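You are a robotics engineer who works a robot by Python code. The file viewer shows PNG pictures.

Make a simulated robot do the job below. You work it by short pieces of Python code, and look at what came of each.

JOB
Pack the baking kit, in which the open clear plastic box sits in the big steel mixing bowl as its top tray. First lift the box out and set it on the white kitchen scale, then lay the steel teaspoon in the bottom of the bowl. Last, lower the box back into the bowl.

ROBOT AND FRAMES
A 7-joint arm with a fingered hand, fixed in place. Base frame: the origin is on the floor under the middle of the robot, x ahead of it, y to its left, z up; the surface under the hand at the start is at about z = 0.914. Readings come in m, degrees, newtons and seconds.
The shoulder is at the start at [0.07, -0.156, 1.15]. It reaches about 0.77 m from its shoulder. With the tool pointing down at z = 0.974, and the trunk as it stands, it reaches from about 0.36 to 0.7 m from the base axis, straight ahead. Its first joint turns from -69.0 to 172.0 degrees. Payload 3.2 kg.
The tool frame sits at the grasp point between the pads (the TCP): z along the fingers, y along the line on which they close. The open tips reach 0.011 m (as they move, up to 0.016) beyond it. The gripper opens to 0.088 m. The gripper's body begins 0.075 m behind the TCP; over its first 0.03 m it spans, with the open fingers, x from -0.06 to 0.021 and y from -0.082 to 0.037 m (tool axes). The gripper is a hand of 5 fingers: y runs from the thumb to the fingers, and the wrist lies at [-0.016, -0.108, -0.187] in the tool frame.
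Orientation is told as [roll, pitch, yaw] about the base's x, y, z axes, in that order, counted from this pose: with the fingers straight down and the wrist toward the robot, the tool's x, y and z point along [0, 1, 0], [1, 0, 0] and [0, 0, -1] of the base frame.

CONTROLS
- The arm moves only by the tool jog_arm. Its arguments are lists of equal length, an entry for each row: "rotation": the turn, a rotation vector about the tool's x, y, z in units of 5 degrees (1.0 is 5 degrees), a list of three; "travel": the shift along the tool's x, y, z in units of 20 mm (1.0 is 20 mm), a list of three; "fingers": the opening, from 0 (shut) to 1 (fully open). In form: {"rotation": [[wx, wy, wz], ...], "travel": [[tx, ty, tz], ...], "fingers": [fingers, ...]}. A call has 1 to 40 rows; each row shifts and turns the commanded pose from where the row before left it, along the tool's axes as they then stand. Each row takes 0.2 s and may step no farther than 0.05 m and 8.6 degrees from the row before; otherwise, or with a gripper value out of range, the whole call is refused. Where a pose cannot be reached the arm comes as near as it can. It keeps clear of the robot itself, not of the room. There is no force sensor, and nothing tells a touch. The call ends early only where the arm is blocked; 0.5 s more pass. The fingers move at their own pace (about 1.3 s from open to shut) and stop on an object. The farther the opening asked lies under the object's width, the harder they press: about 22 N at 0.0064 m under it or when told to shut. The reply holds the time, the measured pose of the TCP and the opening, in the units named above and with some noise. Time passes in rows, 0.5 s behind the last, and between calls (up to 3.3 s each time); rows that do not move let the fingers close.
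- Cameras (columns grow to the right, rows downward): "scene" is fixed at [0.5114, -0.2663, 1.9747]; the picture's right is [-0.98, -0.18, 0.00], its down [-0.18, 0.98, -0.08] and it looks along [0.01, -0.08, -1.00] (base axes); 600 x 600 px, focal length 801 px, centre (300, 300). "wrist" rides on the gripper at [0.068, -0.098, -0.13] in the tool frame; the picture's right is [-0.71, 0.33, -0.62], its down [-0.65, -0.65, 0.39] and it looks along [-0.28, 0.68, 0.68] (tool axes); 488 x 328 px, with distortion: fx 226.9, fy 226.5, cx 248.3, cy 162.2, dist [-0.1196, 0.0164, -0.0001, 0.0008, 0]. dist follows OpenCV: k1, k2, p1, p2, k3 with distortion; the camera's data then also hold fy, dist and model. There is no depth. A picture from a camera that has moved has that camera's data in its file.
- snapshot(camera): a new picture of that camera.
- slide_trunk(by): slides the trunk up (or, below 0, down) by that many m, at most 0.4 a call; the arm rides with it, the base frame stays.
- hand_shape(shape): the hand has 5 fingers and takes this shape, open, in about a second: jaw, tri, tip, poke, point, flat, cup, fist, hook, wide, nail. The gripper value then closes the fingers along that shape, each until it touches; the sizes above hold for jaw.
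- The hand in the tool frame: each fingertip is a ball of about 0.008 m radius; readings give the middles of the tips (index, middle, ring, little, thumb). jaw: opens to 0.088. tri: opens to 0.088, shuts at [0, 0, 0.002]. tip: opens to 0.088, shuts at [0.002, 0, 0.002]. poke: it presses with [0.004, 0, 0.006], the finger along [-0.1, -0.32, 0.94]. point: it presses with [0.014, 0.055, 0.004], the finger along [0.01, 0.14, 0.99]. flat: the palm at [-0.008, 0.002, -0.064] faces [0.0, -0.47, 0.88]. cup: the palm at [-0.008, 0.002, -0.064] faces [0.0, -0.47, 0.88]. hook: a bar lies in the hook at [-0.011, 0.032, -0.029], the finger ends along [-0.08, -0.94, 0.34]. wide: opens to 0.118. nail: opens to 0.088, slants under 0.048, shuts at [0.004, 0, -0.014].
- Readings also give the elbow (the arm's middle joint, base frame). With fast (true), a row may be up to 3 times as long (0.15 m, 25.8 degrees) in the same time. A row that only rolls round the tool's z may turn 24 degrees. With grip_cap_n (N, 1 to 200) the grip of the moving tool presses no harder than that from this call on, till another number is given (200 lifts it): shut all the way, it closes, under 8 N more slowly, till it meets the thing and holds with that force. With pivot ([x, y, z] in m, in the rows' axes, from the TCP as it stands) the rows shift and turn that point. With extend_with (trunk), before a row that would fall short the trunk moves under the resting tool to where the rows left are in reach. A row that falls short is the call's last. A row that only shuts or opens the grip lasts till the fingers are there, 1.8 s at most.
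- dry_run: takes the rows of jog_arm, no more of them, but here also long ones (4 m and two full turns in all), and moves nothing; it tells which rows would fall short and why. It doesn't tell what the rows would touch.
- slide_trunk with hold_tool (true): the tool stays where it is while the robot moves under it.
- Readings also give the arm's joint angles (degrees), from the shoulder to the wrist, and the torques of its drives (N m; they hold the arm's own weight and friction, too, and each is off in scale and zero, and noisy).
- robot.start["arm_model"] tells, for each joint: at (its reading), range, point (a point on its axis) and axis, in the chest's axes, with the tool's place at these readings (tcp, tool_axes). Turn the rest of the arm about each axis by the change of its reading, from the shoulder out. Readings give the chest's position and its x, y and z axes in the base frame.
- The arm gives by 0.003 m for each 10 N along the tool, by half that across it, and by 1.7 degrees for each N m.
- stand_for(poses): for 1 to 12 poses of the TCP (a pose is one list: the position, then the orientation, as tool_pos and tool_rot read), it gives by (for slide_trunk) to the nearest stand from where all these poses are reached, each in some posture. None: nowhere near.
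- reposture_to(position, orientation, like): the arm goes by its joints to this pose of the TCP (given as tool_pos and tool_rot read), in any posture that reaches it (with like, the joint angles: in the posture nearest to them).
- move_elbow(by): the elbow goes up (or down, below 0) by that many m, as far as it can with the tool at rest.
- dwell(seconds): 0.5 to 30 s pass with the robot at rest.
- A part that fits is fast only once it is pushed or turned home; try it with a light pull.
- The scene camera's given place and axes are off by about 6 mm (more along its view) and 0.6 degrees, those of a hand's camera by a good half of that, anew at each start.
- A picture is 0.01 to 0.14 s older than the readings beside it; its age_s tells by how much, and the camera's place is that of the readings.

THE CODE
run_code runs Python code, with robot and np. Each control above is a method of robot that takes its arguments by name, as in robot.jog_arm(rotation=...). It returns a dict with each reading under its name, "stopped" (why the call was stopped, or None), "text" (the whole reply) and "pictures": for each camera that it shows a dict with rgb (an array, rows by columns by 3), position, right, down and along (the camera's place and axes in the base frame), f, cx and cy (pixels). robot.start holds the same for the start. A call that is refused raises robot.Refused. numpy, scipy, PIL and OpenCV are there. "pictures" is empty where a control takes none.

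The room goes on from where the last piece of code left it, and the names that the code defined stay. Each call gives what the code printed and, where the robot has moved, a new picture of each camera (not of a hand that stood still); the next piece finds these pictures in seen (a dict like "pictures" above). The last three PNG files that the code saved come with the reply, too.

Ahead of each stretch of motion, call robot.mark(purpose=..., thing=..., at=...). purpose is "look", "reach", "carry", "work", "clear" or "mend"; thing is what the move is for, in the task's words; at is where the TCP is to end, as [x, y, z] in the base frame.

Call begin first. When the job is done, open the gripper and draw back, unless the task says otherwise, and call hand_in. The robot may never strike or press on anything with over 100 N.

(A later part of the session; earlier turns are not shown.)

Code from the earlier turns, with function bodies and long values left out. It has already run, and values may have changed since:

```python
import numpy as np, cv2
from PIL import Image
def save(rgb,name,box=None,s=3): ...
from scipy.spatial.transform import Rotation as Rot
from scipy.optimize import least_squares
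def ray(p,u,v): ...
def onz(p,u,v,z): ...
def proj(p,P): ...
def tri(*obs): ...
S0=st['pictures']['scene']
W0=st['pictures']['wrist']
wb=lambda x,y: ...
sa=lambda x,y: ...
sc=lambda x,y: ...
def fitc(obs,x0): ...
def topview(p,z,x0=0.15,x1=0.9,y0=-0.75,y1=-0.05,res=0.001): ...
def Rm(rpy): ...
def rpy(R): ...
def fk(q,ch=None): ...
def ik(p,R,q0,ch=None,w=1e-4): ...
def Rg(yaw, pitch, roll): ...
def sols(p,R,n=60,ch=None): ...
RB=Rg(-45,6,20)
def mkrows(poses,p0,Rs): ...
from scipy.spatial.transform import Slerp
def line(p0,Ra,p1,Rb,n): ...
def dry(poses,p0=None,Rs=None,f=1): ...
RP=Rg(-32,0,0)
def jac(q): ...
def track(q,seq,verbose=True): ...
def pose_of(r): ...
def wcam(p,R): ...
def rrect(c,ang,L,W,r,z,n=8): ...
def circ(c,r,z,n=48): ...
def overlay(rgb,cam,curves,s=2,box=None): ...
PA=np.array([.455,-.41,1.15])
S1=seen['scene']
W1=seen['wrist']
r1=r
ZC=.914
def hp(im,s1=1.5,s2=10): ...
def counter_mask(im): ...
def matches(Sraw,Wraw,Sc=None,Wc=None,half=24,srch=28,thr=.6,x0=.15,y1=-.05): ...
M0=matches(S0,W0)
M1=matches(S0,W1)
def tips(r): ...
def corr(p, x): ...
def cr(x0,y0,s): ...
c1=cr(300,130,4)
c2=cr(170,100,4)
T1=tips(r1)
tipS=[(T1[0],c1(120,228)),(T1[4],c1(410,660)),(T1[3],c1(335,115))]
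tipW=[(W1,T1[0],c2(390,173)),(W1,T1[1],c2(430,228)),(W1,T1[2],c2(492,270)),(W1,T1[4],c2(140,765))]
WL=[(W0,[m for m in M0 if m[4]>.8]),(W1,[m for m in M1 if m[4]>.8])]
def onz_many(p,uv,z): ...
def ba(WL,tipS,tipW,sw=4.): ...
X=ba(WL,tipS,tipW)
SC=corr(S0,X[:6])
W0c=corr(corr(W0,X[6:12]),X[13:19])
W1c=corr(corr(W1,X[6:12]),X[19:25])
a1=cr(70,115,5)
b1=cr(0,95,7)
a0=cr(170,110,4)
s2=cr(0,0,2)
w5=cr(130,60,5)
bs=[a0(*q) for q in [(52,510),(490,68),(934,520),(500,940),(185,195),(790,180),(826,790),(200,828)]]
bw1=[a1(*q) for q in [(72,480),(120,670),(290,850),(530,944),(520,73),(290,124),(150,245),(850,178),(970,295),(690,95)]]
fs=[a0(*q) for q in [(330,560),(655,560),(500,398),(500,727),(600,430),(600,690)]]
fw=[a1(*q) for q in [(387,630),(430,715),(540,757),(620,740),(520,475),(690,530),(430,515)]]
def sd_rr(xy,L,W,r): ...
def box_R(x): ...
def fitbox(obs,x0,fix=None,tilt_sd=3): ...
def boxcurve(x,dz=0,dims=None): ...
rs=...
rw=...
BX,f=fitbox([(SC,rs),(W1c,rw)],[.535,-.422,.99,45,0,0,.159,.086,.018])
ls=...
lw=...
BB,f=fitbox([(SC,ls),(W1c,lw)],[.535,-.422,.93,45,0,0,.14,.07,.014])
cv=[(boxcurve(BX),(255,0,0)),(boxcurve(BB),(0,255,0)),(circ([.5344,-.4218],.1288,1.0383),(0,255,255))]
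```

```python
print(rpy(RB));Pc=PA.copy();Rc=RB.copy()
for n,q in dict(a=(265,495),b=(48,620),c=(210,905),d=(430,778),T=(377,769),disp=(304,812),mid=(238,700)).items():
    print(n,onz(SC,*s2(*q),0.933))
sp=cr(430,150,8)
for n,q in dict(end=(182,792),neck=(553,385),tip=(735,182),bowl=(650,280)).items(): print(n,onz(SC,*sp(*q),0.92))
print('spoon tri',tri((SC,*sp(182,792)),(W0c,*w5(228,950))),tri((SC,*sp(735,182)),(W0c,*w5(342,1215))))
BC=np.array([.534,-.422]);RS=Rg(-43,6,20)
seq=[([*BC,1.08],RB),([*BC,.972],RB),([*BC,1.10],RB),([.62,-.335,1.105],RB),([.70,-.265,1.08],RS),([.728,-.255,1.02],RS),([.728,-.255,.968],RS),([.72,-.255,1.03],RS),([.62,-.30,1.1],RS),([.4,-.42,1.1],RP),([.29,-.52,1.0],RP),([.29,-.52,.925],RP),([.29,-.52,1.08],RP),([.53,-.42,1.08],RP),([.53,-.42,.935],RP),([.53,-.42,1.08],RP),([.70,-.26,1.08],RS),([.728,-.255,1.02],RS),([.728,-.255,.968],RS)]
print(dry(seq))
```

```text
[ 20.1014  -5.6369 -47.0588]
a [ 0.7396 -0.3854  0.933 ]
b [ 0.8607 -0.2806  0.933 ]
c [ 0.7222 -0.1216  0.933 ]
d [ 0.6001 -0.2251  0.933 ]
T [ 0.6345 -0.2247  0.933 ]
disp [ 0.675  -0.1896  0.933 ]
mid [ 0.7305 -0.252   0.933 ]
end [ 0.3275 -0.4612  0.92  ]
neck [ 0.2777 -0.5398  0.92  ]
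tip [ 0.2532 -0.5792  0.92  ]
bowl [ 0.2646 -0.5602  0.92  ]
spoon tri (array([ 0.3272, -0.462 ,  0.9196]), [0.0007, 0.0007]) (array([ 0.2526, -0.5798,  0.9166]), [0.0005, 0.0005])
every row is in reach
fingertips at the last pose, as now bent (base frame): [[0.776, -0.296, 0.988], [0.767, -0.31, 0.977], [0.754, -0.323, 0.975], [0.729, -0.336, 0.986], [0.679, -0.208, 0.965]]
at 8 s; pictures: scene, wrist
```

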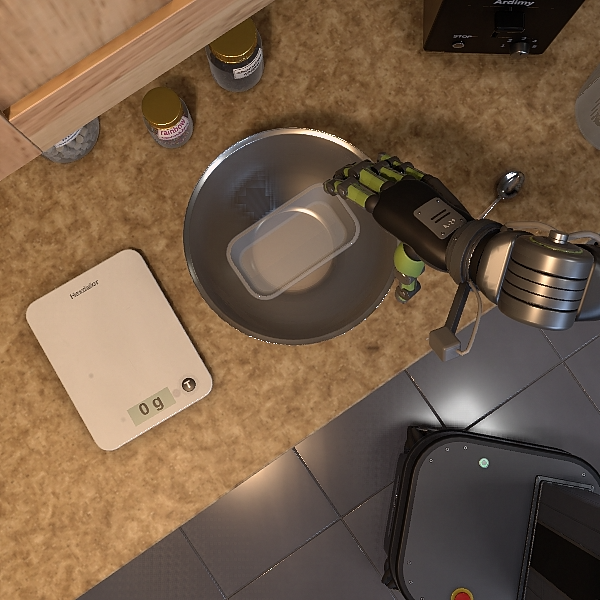

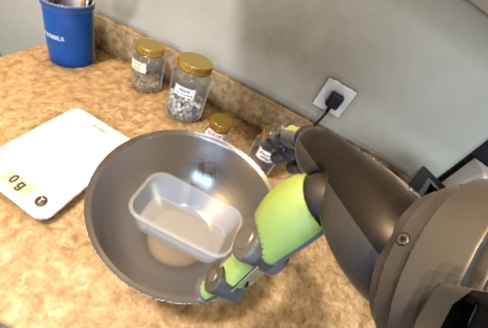

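```python
def bez(P,n=60):
    P=[np.array(p,float) for p in P];out=[]
    for t in np.linspace(0,1,n):
        Q=P
        while len(Q)>1: Q=[a*(1-t)+b*t for a,b in zip(Q[:-1],Q[1:])]
        out.append(Q[0])
    return np.array(out)
def sample(segs,Ra,Rb,n,turn=(0,1),endslow=1.0):
    C=np.vstack([bez(s) for s in segs]);s=np.r_[0,np.cumsum(np.linalg.norm(np.diff(C,axis=0),axis=1)+1e-9)]
    t=(np.arange(n)+.5)/n;v=np.sin(np.pi*t)**.7*(1+(endslow-1)*t);u=np.cumsum(v)/v.sum()
    sl=Slerp([0,1],Rot.from_matrix([Ra,Rb]));out=[]
    for ui in u:
        k=np.clip((ui-turn[0])/(turn[1]-turn[0]),0,1);k=k*k*(3-2*k)
        out.append((np.array([np.interp(ui*s[-1],s,C[:,j]) for j in range(3)]),sl(k).as_matrix()))
    return out
def show(r):
    print({k:r.get(k) for k in('t','stopped','tool_pos','tool_rot','gripper_width','fingertips','joint angles','joint torques','elbow','chest position')})
def go(poses,f,check=True,**kw):
    global Pc,Rc
    rot,tr=mkrows(poses,Pc,Rc);f=list(f) if np.ndim(f) else [f]*len(rot)
    print('rows',len(rot),'max step',round(max(np.linalg.norm(tr,axis=1))*.02,3),'max turn',round(max(np.linalg.norm(rot,axis=1))*5,1))
    if check:
        d=robot.dry_run(rotation=rot,travel=tr,fingers=f)
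        if 'every row' not in d['text']: print(d['text']);return None
    r=robot.jog_arm(rotation=rot,travel=tr,fingers=f,**kw);show(r)
    Pc,Rc=np.array(poses[-1][0],float),poses[-1][1]
    p,R=pose_of(r);print('err',p-Pc,np.degrees(Rot.from_matrix(R@Rc.T).as_rotvec()))
    if r['stopped']: Pc,Rc=p,R
    return r
PG=np.array([*BC,.972])
robot.mark(purpose='reach',thing='clear plastic box',at=PG.tolist())
r2=go(sample([[Pc,[*BC,1.14],[*BC,1.05]],[[*BC,1.05],PG]],Rc,RB,11,endslow=.45),1.0)
```

```text
rows 11 max step 0.029 max turn 0.0
{'t': 10.3, 'stopped': None, 'tool_pos': [0.5354, -0.4236, 0.9723], 'tool_rot': [20.3, -5.8, -47.0], 'gripper_width': 0.1179, 'fingertips': [[0.0088, 0.0642, -0.0107], [-0.0097, 0.0672, -0.0064], [-0.0279, 0.0662, -0.0111], [-0.0491, 0.0593, -0.0315], [0.0, -0.0684, -0.0039]], 'joint angles': [104.0, 92.3, 73.4, 101.3, -122.8, -50.6, 74.2], 'joint torques': [6.61, -2.86, 6.99, 0.63, -0.42, 0.67, 0.06], 'elbow': [0.0875, -0.4016, 1.146], 'chest position': [0.0004, -0.0021, 1.1485]}
err [ 0.0014 -0.0016  0.0003] [ 0.0154 -0.2558  0.0786]
at 10 s; pictures: scene, wrist
```

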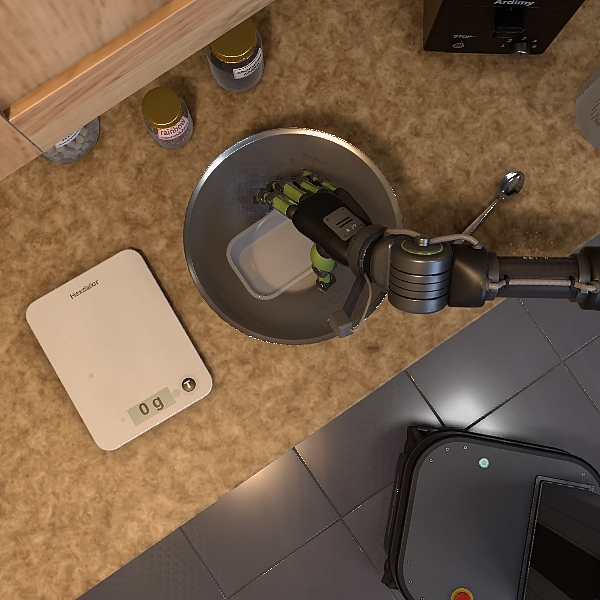

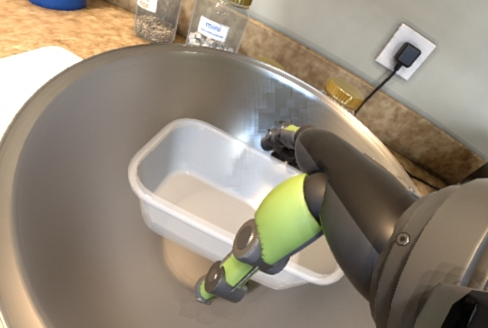

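```python
S2=seen['scene'];W2=seen['wrist'];W2c=corr(W2,X[6:12])
Image.fromarray(overlay(W2['rgb'],W2c,cv+[(t[None],(255,0,255)) for t in tips(r2)],4,(100,90,370,328))).save('a.png')
Image.fromarray(overlay(S2['rgb'],SC,cv+[(t[None],(255,0,255)) for t in tips(r2)],4,(170,110,420,360))).save('b.png')
print(tips(r2))
```

```text
[[ 0.5814 -0.4662  0.9918]
 [ 0.5725 -0.48    0.9817]
 [ 0.5583 -0.4922  0.9797]
 [ 0.5331 -0.5047  0.9907]
 [ 0.4877 -0.3745  0.969 ]]
at 10 s; pictures: a.png, b.png
```

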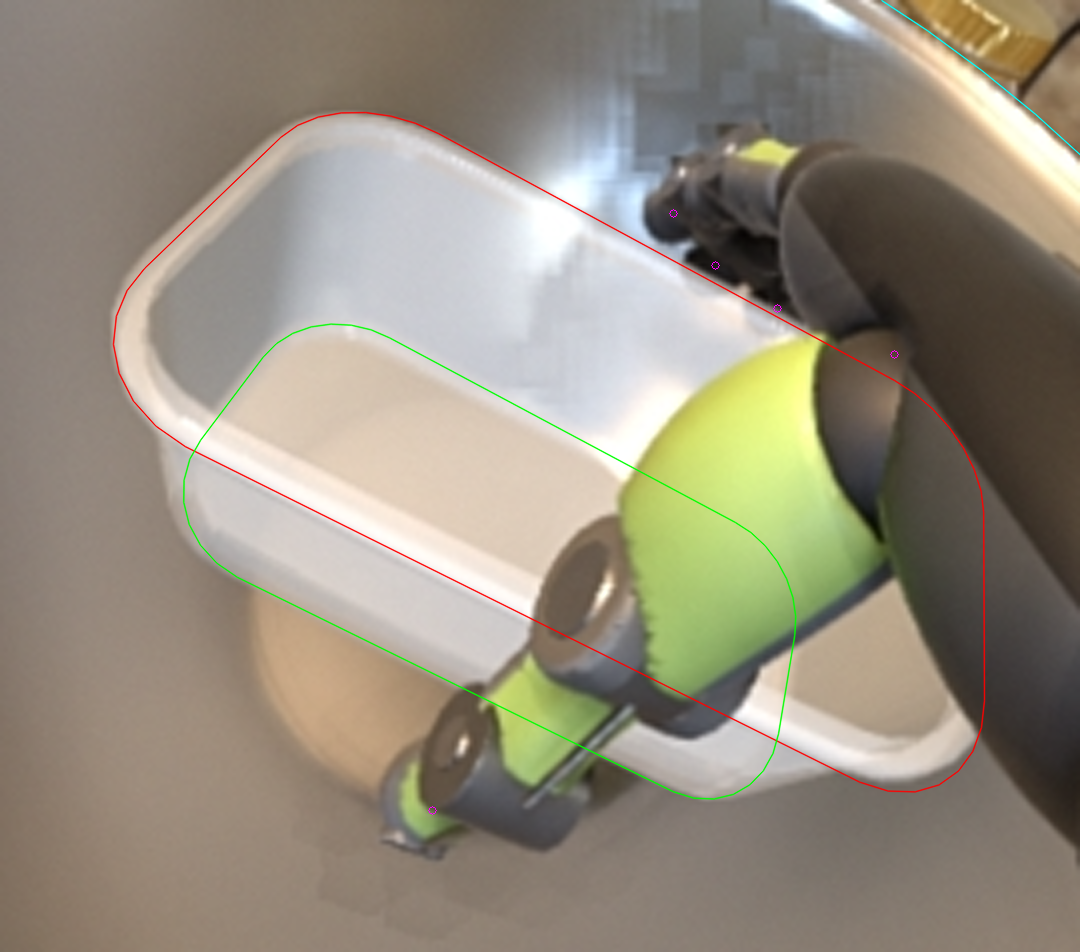

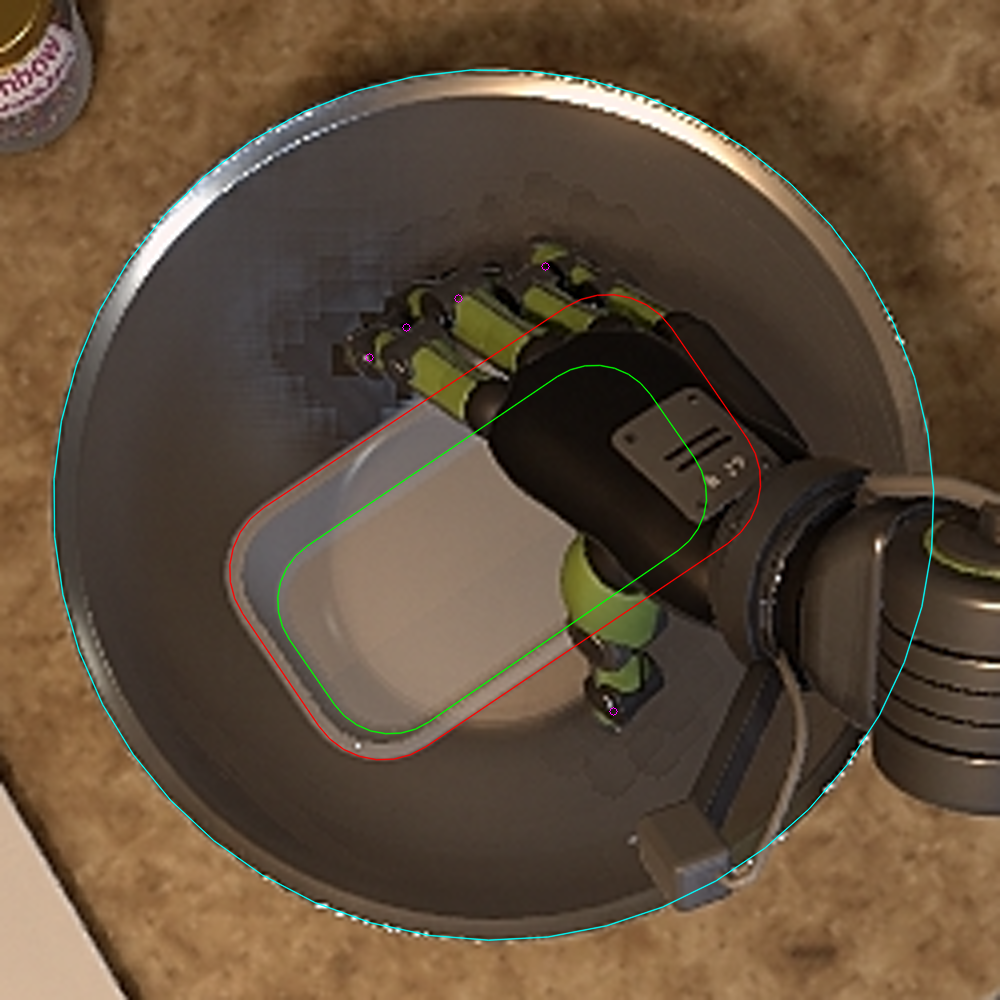

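```python
r3=go([(Pc,Rc)],0.0,check=False,grip_cap_n=8)
print(r3['text']);print(tips(r3))
```

```text
rows 1 max step 0.0 max turn 0.0
{'t': 11.2, 'stopped': None, 'tool_pos': [0.5353, -0.4232, 0.972], 'tool_rot': [20.3, -5.7, -47.0], 'gripper_width': 0.1063, 'fingertips': [[0.0087, 0.0562, -0.004], [-0.0109, 0.0546, 0.0022], [-0.0279, 0.0637, -0.0093], [-0.0491, 0.0593, -0.0315], [0.0, -0.0684, -0.0039]], 'joint angles': [104.0, 92.3, 73.4, 101.3, -122.7, -50.7, 74.2], 'joint torques': [7.03, -2.22, 7.21, 0.76, -0.21, 0.54, -0.08], 'elbow': [0.0885, -0.4047, 1.1454], 'chest position': [0.0003, -0.0021, 1.1484]}
err [ 0.0013 -0.0012  0.    ] [ 0.0886 -0.1876  0.0784]
t: 11.2
tool_pos: [0.5353, -0.4232, 0.972]
tool_rot: [20.3, -5.7, -47.0]
gripper_width: 0.1063
shape: wide
fingertips: [[0.0087, 0.0562, -0.004], [-0.0109, 0.0546, 0.0022], [-0.0279, 0.0637, -0.0093], [-0.0491, 0.0593, -0.0315], [0.0, -0.0684, -0.0039]]
joint angles: [104.0, 92.3, 73.4, 101.3, -122.7, -50.7, 74.2]
joint torques: [7.03, -2.22, 7.21, 0.76, -0.21, 0.54, -0.08]
elbow: [0.0885, -0.4047, 1.1454]
joints allow a turn about the tool's z of: [110.0, -30.0]
trunk travel left (down, up): [-0.775, 0.065]
chest position: [0.0003, -0.0021, 1.1484]
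chest axes: [[1.0, 0.0, -0.0001], [0.0, 1.0, 0.0019], [0.0001, -0.0019, 1.0]]
[[ 0.5779 -0.459   0.9843]
 [ 0.5658 -0.4698  0.9716]
 [ 0.5571 -0.4897  0.9774]
 [ 0.533  -0.5043  0.9903]
 [ 0.4876 -0.3741  0.9688]]
at 11 s; pictures: scene, wrist
```

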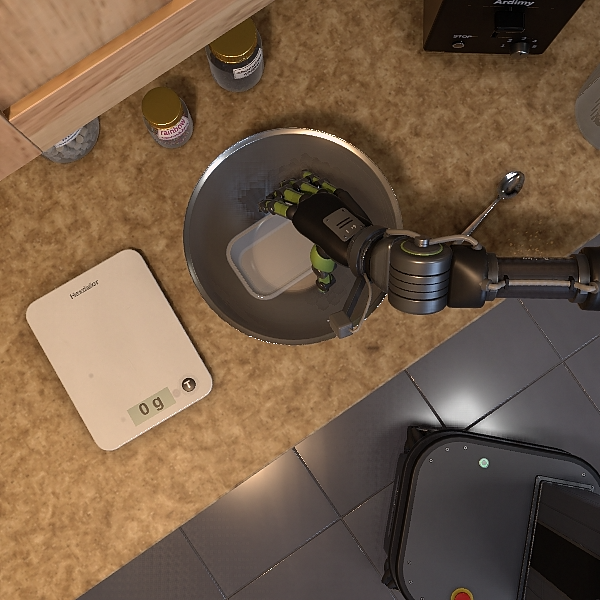

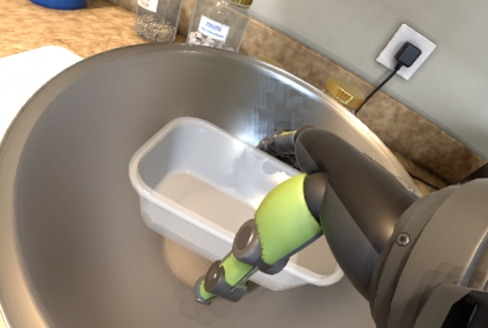

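```python
a=robot.snapshot(camera='wrist');print(a['text']);W3=a['pictures']['wrist']
b=robot.snapshot(camera='scene');S3=b['pictures']['scene']
W3c=corr(W3,X[6:12])
Image.fromarray(overlay(W3['rgb'],W3c,cv,4,(100,90,370,328))).save('a.png')
Image.fromarray(overlay(S3['rgb'],SC,cv,6,(215,155,375,315))).save('b.png')
```

```text
taken
at 11 s; pictures: a.png, b.png
```

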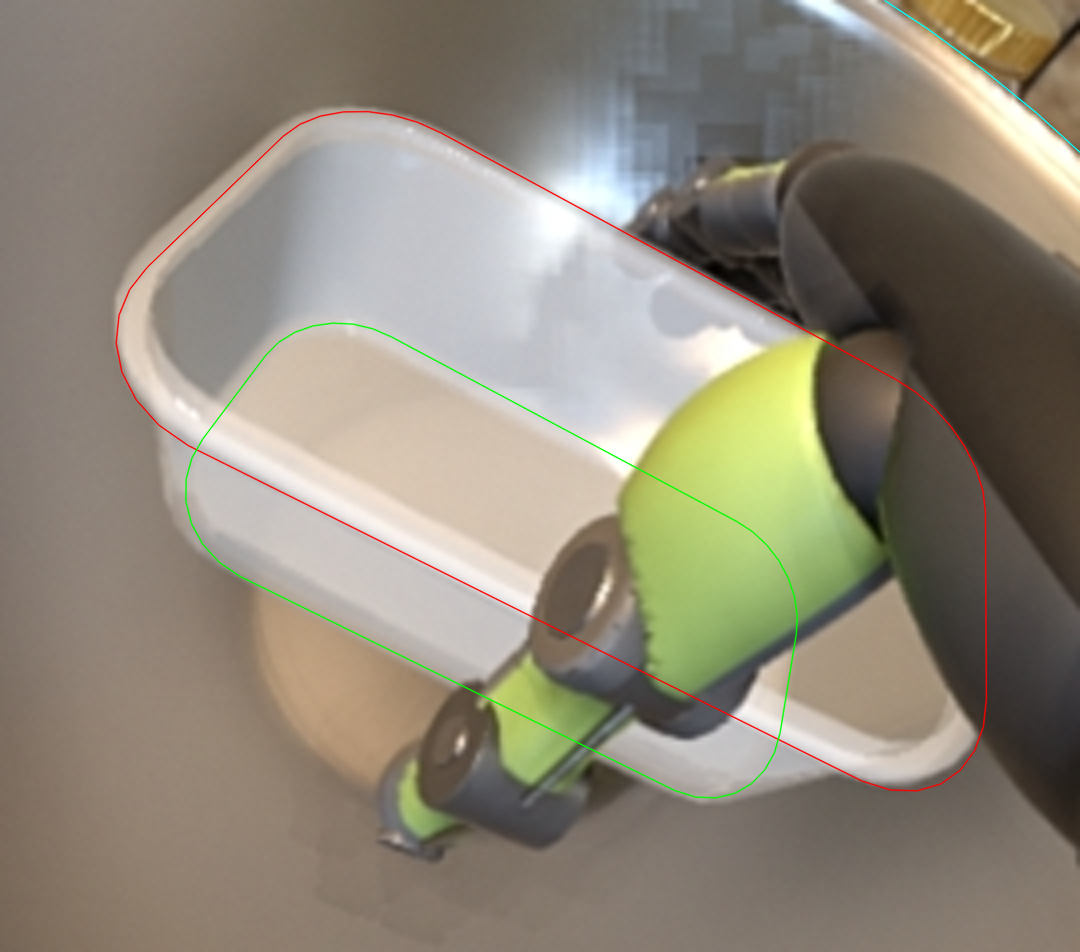

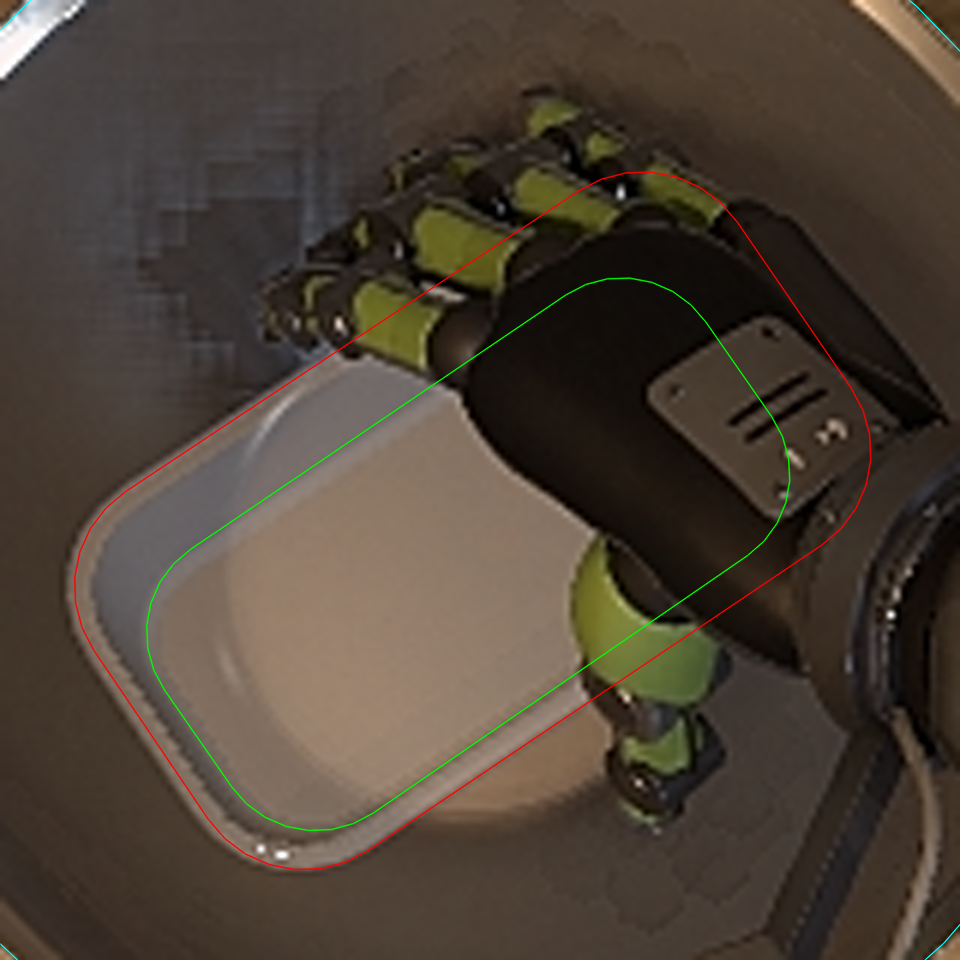

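```python
w4=cr(100,90,4);s6=cr(215,155,6)
p3,R3=pose_of(r3)
ub=np.array([np.cos(np.radians(45)),np.sin(np.radians(45)),0]);vb=np.array([ub[1],-ub[0],0])
def inbox(P): d=P-np.array([*BC,.997]);return np.array([d@ub,d@vb,d[2]])
for n,a,b in [('big joint',(578,590),(608,692)),('small joint',(455,748),(640,782)),('nail',(412,848),(650,822))]:
    P,e=tri((W3c,*w4(*a)),(SC,*s6(*b)));print(n,'box frame',inbox(P),'tool',R3.T@(P-p3),e)
for t in tips(r3): print(inbox(t))
save(W3['rgb'],'a.png',(180,160,340,320),7)
save(S3['rgb'],'b.png',(290,225,360,305),12)
save(S3['rgb'],'c.png',(250,160,350,230),10)
```

```text
big joint box frame [-0.0002 -0.047   0.0141] tool [ 0.0133 -0.0447 -0.0417] [0.0002, 0.0002]
small joint box frame [ 0.0034 -0.064  -0.0081] tool [ 0.0091 -0.0638 -0.0215] [0.0008, 0.0008]
nail box frame [ 0.0021 -0.0708 -0.0341] tool [-0.0011 -0.0731  0.0015] [0.0012, 0.0012]
[ 0.0049  0.0572 -0.0127]
[-0.0113  0.0563 -0.0254]
[-0.0315  0.0642 -0.0196]
[-0.0589  0.0575 -0.0067]
[ 0.0011 -0.0667 -0.0282]
at 11 s; pictures: a.png, b.png, c.png
```

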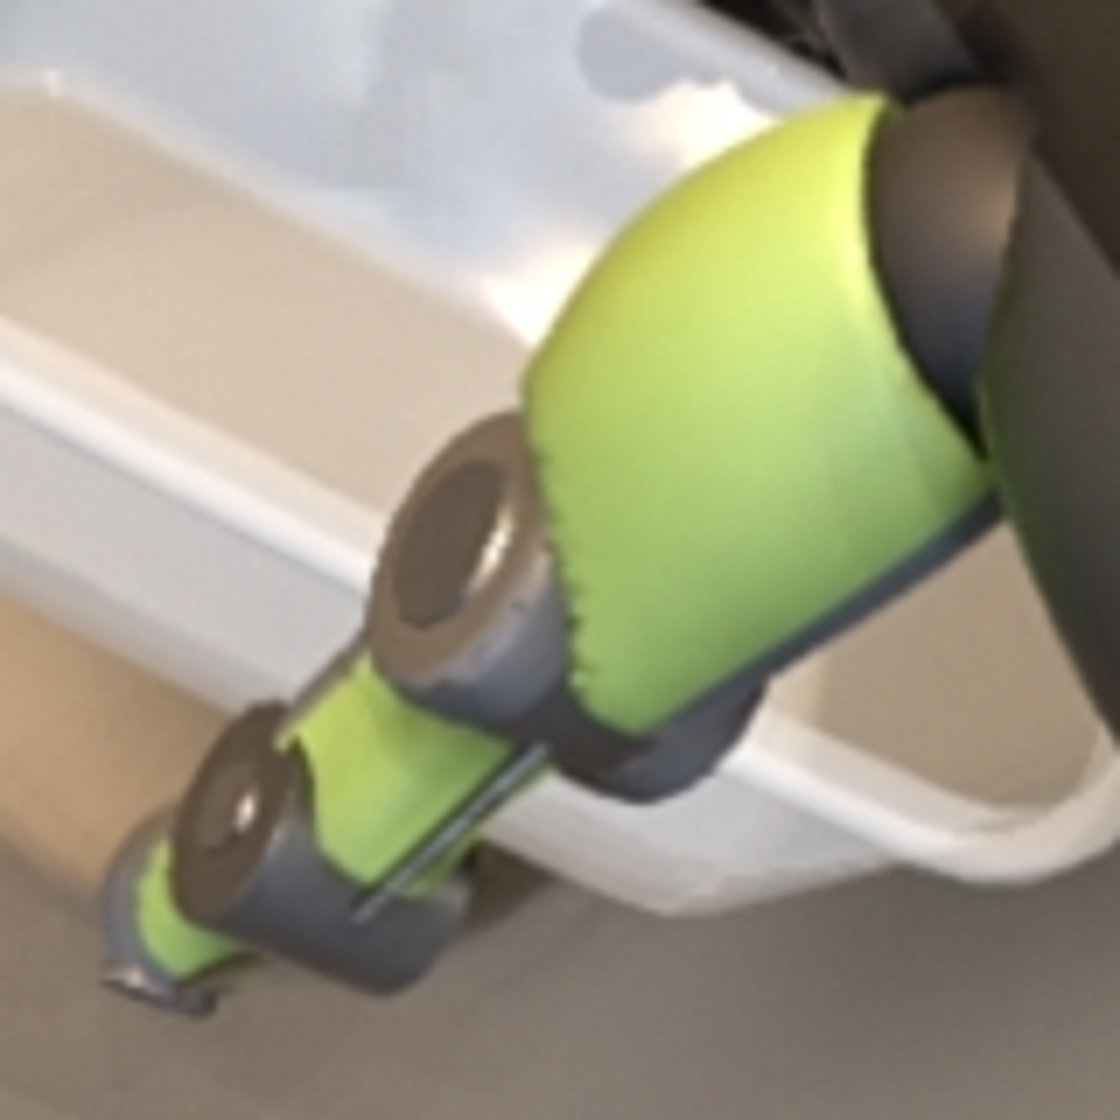

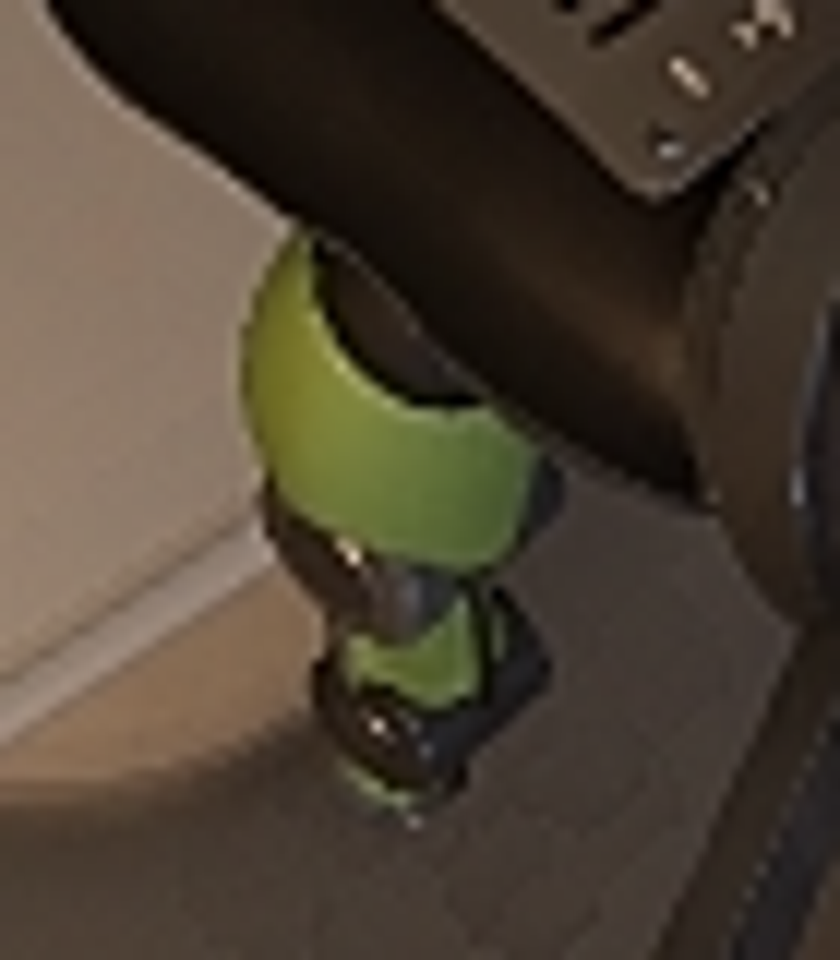

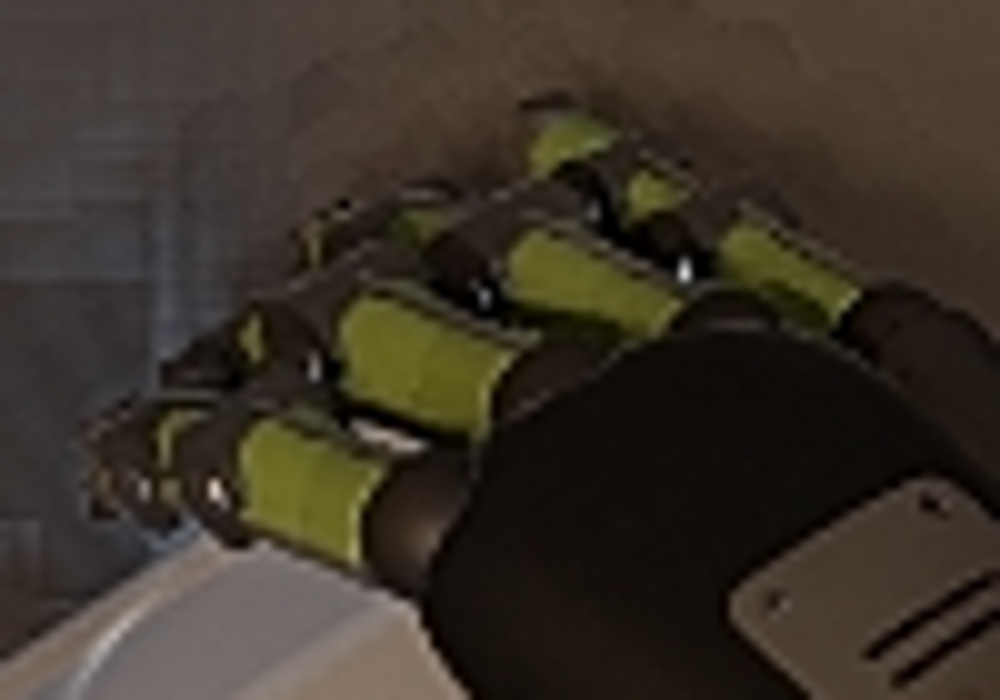

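```python
RB2=Rg(-45,3,21);RS2=Rg(-43,3,21)
PG2=np.array([*BC,.984])-np.array([.0013,-.0013,0])
t=dry([(PG2,RB2),([*BC,1.11],RB2),([.62,-.335,1.115],RB2),([.70,-.265,1.08],RS2),([.725,-.253,1.02],RS2),([.725,-.253,.98],RS2),([.72,-.253,1.04],RS2)]);print(t)
if 'every row' in t:
    robot.mark(purpose='mend',thing='clear plastic box',at=PG2.tolist())
    ps=[(Pc,Rc)]+line(Pc,Rc,PG2,RB2,2)+[(PG2,RB2),(PG2,RB2)]
    r4=go(ps,[1,1,1,1,0],grip_cap_n=8)
    for t in tips(r4): print(inbox(t))
```

```text
every row is in reach
fingertips at the last pose, as now bent (base frame): [[0.765, -0.287, 1.05], [0.754, -0.298, 1.037], [0.746, -0.319, 1.041], [0.723, -0.335, 1.054], [0.67, -0.207, 1.04]]
rows 5 max step 0.006 max turn 1.6
{'t': 14.3, 'stopped': None, 'tool_pos': [0.5331, -0.4228, 0.985], 'tool_rot': [21.1, -2.8, -45.9], 'gripper_width': 0.0897, 'fingertips': [[0.009, 0.048, -0.0012], [-0.01, 0.045, 0.0047], [-0.0286, 0.0541, -0.0013], [-0.0475, 0.0556, -0.025], [0.0005, -0.0596, -0.0008]], 'joint angles': [105.6, 92.0, 74.8, 99.4, -115.9, -52.9, 68.6], 'joint torques': [6.71, -3.37, 6.87, 1.39, 0.0, 0.48, -0.04], 'elbow': [0.0899, -0.4085, 1.146], 'chest position': [0.0007, -0.0025, 1.1484]}
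err [ 0.0004 -0.0021  0.001 ] [ 0.0516 -0.0525  0.1796]
[ 0.006   0.0478 -0.0053]
[-0.0096  0.0451 -0.0178]
[-0.0292  0.054  -0.0184]
[-0.0554  0.0543 -0.0031]
[-0.0001 -0.0596 -0.014 ]
at 14 s; pictures: scene, wrist
```

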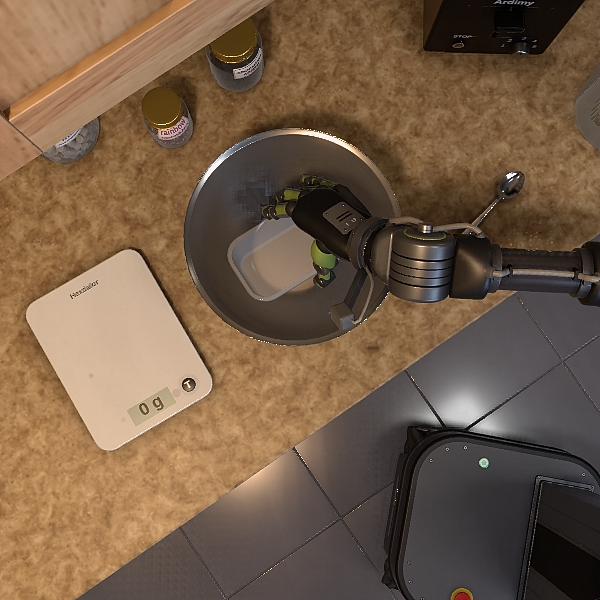

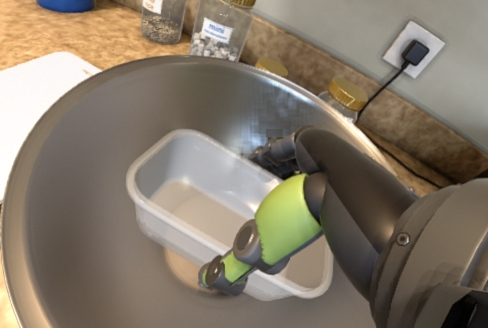

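```python
S4=seen['scene'];W4=seen['wrist'];W4c=corr(W4,X[6:12])
Image.fromarray(overlay(W4['rgb'],W4c,cv,4,(100,90,370,328))).save('a.png')
Image.fromarray(overlay(S4['rgb'],SC,cv,4,(170,110,420,360))).save('b.png')
```

```text
at 14 s; pictures: a.png, b.png
```

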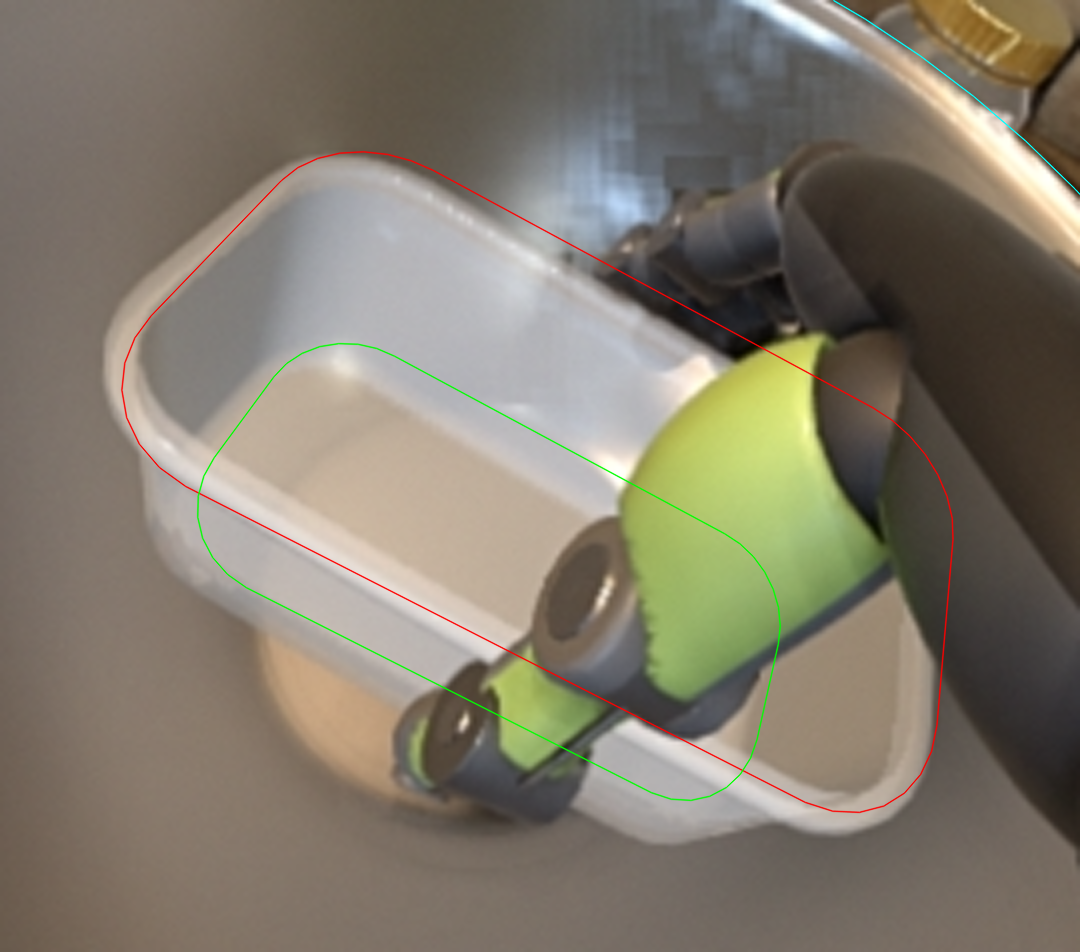

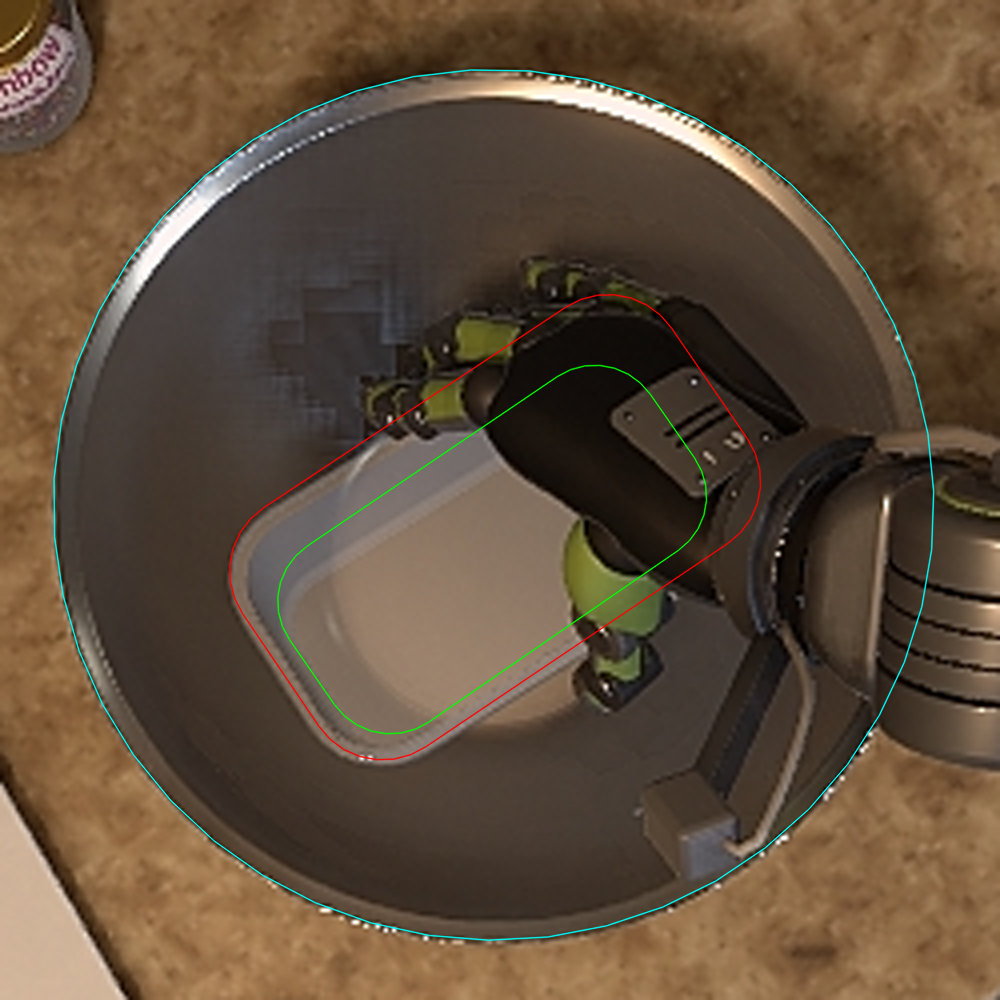

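```python
robot.mark(purpose='carry',thing='clear plastic box',at=[.725,-.253,.983])
p0=Pc.copy()
r5=go([(p0+[0,0,dz],Rc) for dz in (.005,.016,.032,.046,.055)],0.0)
```

```text
rows 5 max step 0.016 max turn 0.0
{'t': 16.4, 'stopped': None, 'tool_pos': [0.5324, -0.4208, 1.0389], 'tool_rot': [21.0, -2.8, -46.0], 'gripper_width': 0.0866, 'fingertips': [[0.009, 0.0454, 0.0], [-0.01, 0.045, 0.0047], [-0.0286, 0.0541, -0.0013], [-0.0475, 0.0556, -0.025], [-0.0003, -0.0532, 0.0013]], 'joint angles': [110.8, 91.1, 79.0, 98.7, -112.0, -61.5, 64.4], 'joint torques': [8.53, -3.17, 8.27, 0.78, -0.51, 0.79, 0.06], 'elbow': [0.0927, -0.4026, 1.1492], 'chest position': [0.0007, -0.0023, 1.1484]}
err [-0.0003 -0.0001 -0.0001] [-0.0178  0.0193  0.0747]
at 16 s; pictures: scene, wrist
```

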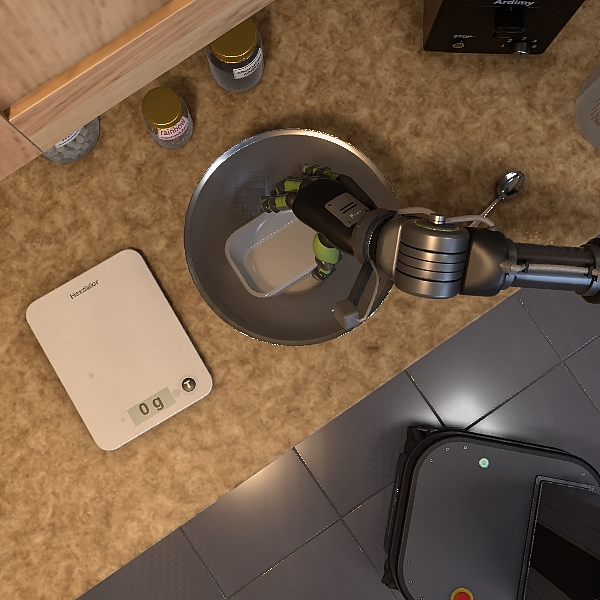

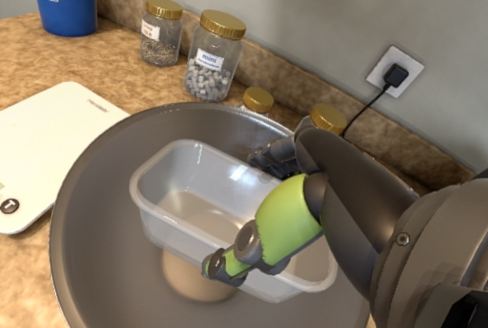

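```python
S5=seen['scene'];W5=seen['wrist'];W5c=corr(W5,X[6:12])
save(W5['rgb'],'a.png',(100,90,370,328),4)
save(S5['rgb'],'b.png',(205,155,375,315),6)
```

```text
at 16 s; pictures: a.png, b.png
```

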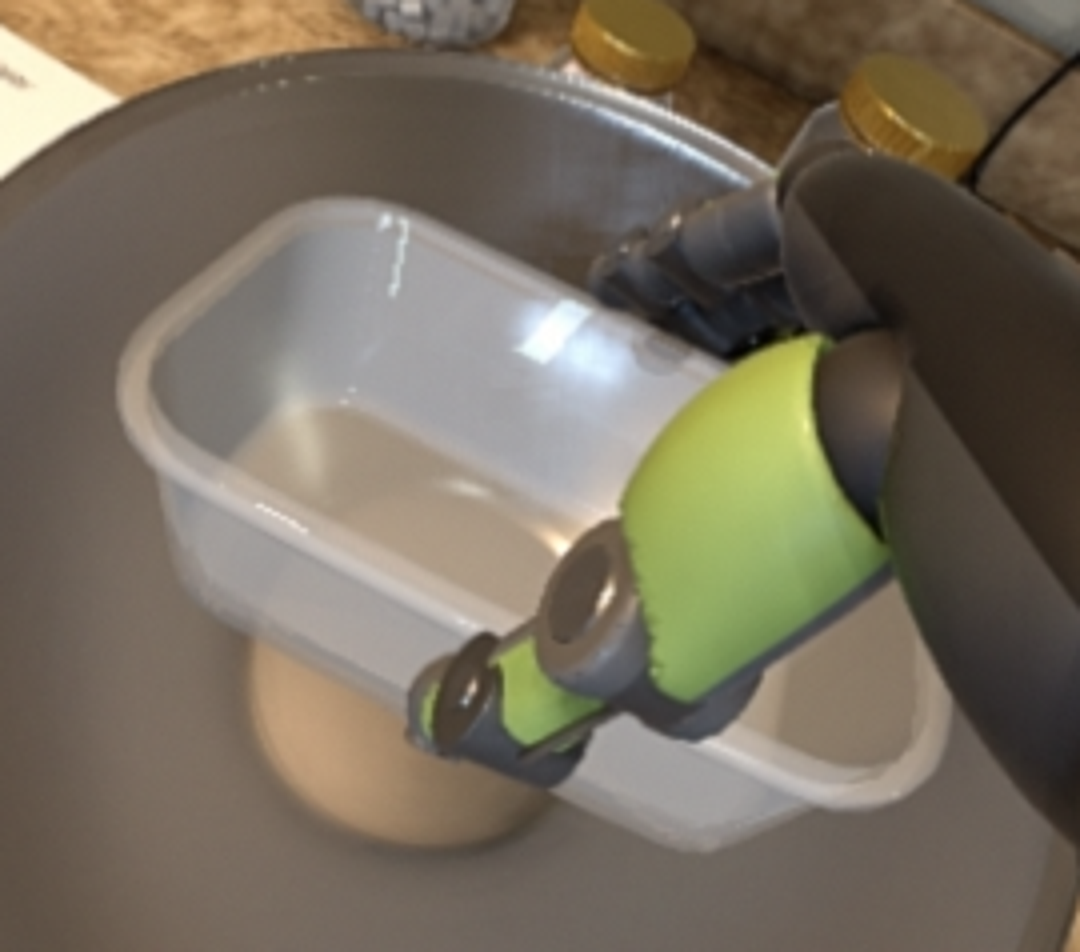

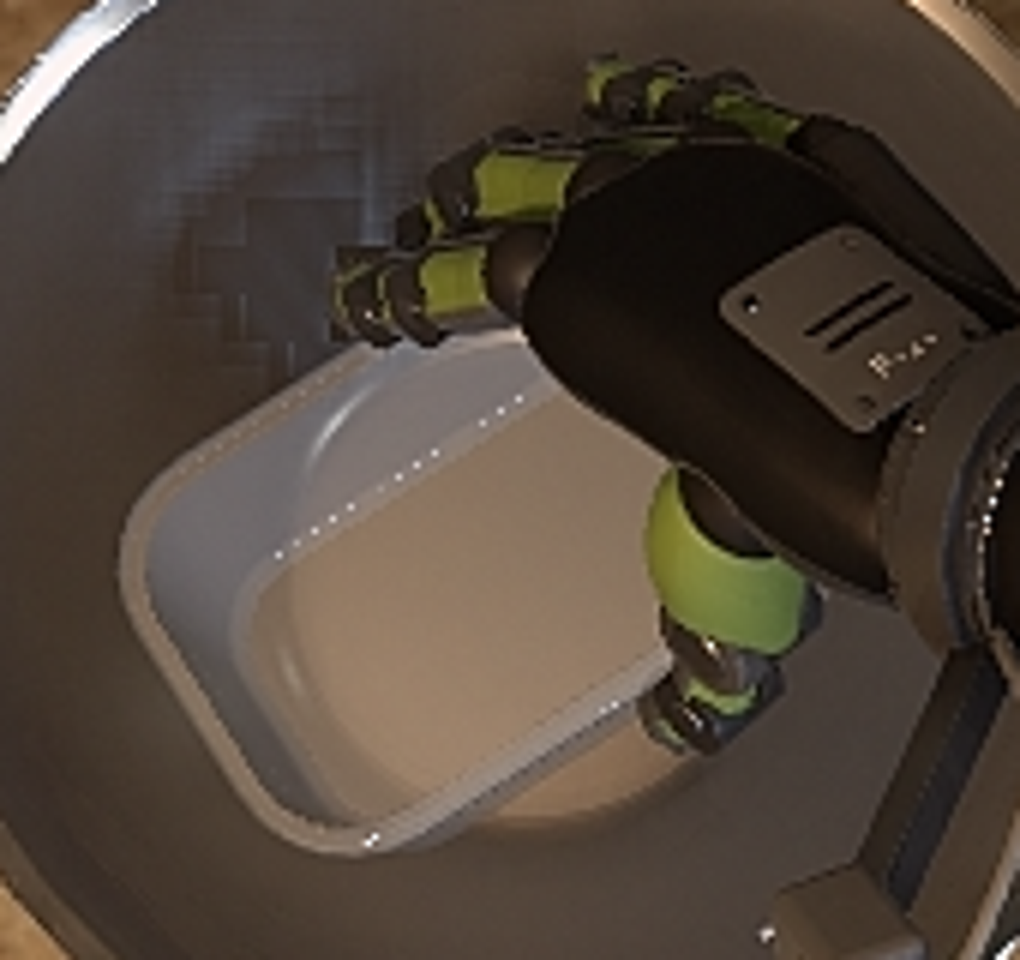

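```python
def box_res(x,dims,obs):
    R=box_R(x);out=[];L,W,r,Lb,Wb,rb,h=dims
    for p,top,low,bot in obs:   # top: rim's upper outer edge; low: rim's lower outer edge; bot: bottom edge
        for pts,dz,dd in ((top,0,(L,W,r)),(low,-.004,(L,W,r)),(bot,-h,(Lb,Wb,rb))):
            for u,v in pts:
                o,d=ray(p,u,v);o=R.T@(o-x[:3]);d=R.T@d;P=o+d*(dz-o[2])/d[2];out.append(sd_rr(P[:2],*dd)/(.0007 if dz>-.01 else .0012))
    return out
w2top=[w4(*q) for q in [(113,320),(135,262),(200,198),(290,122),(350,110),(420,122),(520,178),(620,232)]]
w2low=[w4(*q) for q in [(125,385),(175,438),(300,502),(450,575),(800,748),(890,784),(950,770)]]
w2bot=[w4(*q) for q in [(250,360),(290,332),(345,325),(420,355),(560,432),(172,520),(215,568),(330,625),(450,682),(650,780),(720,798)]]
obs0=[(SC,rs,[],ls),(W1c,rw[:10],rw[10:],lw),(W2c,w2top,w2low,w2bot)]
s=least_squares(lambda y:box_res(y[:6],y[6:],obs0),[.534,-.422,.997,45,0,0,.158,.087,.022,.143,.07,.02,.06],x_scale=[.01]*3+[5]*3+[.01]*7,loss='soft_l1')
BX0=s.x[:6];DIM=s.x[6:];print(BX0,DIM,np.sqrt(np.mean(s.fun**2)))
def fitpose(obs,x0):
    s=least_squares(lambda y:box_res(y,DIM,obs),x0,x_scale=[.01]*3+[5]*3,loss='soft_l1');print('pose',s.x,'rms',np.sqrt(np.mean(s.fun**2)).round(2));return s.x
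def boxcv(x): return [(boxcurve(x,0,DIM[:3]),(255,0,0)),(boxcurve(x,-DIM[6],DIM[3:6]),(0,255,0))]
s5=cr(205,155,6)
obs5=[(SC,[s5(*q) for q in [(119,570),(135,510),(200,445),(340,352),(135,625),(200,735),(265,825),(340,856),(420,835),(520,770),(630,702)]],[],[s5(*q) for q in [(230,625),(255,575),(350,512),(500,415),(255,700),(320,790)]]),
      (W5c,[w4(*q) for q in [(117,385),(135,330),(200,272),(280,212),(340,197),(400,210),(500,260),(600,315),(700,365)]],[w4(*q) for q in [(135,440),(200,497),(300,548),(420,612),(750,770),(850,809),(915,790),(948,735)]],[w4(*q) for q in [(250,440),(300,405),(350,402),(450,460),(540,515),(185,575),(230,625),(330,678),(600,812),(690,851)]])]
BX5=fitpose(obs5,[.534,-.422,1.05,45,0,0])
p5,R5=pose_of(r5)
HB_p=R5.T@(BX5[:3]-p5);HB_R=R5.T@box_R(BX5);print('box in hand',HB_p)
for t in tips(r5): print(box_R(BX5).T@(t-BX5[:3]))
Image.fromarray(overlay(W5['rgb'],W5c,boxcv(BX5),4,(100,90,370,328))).save('a.png')
Image.fromarray(overlay(S5['rgb'],SC,boxcv(BX5),6,(205,155,375,315))).save('b.png')
```

```text
[ 0.5338 -0.4213  0.9969 44.6558 -0.2348 -0.476 ] [0.1585 0.087  0.0225 0.1417 0.0703 0.0219 0.0567] 0.9820482560154856
pose [ 0.5331 -0.4185  1.0459 43.065   9.1162  3.6922] rms 1.69
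box in hand [ 0.0045 -0.0008 -0.0058]
[ 0.0071 -0.0458  0.0062]
[-0.0082 -0.0482 -0.0058]
[-0.0275 -0.0578 -0.0061]
[-0.0545 -0.0568  0.0076]
[-0.0021  0.0495 -0.0192]
at 16 s; pictures: a.png, b.png
```

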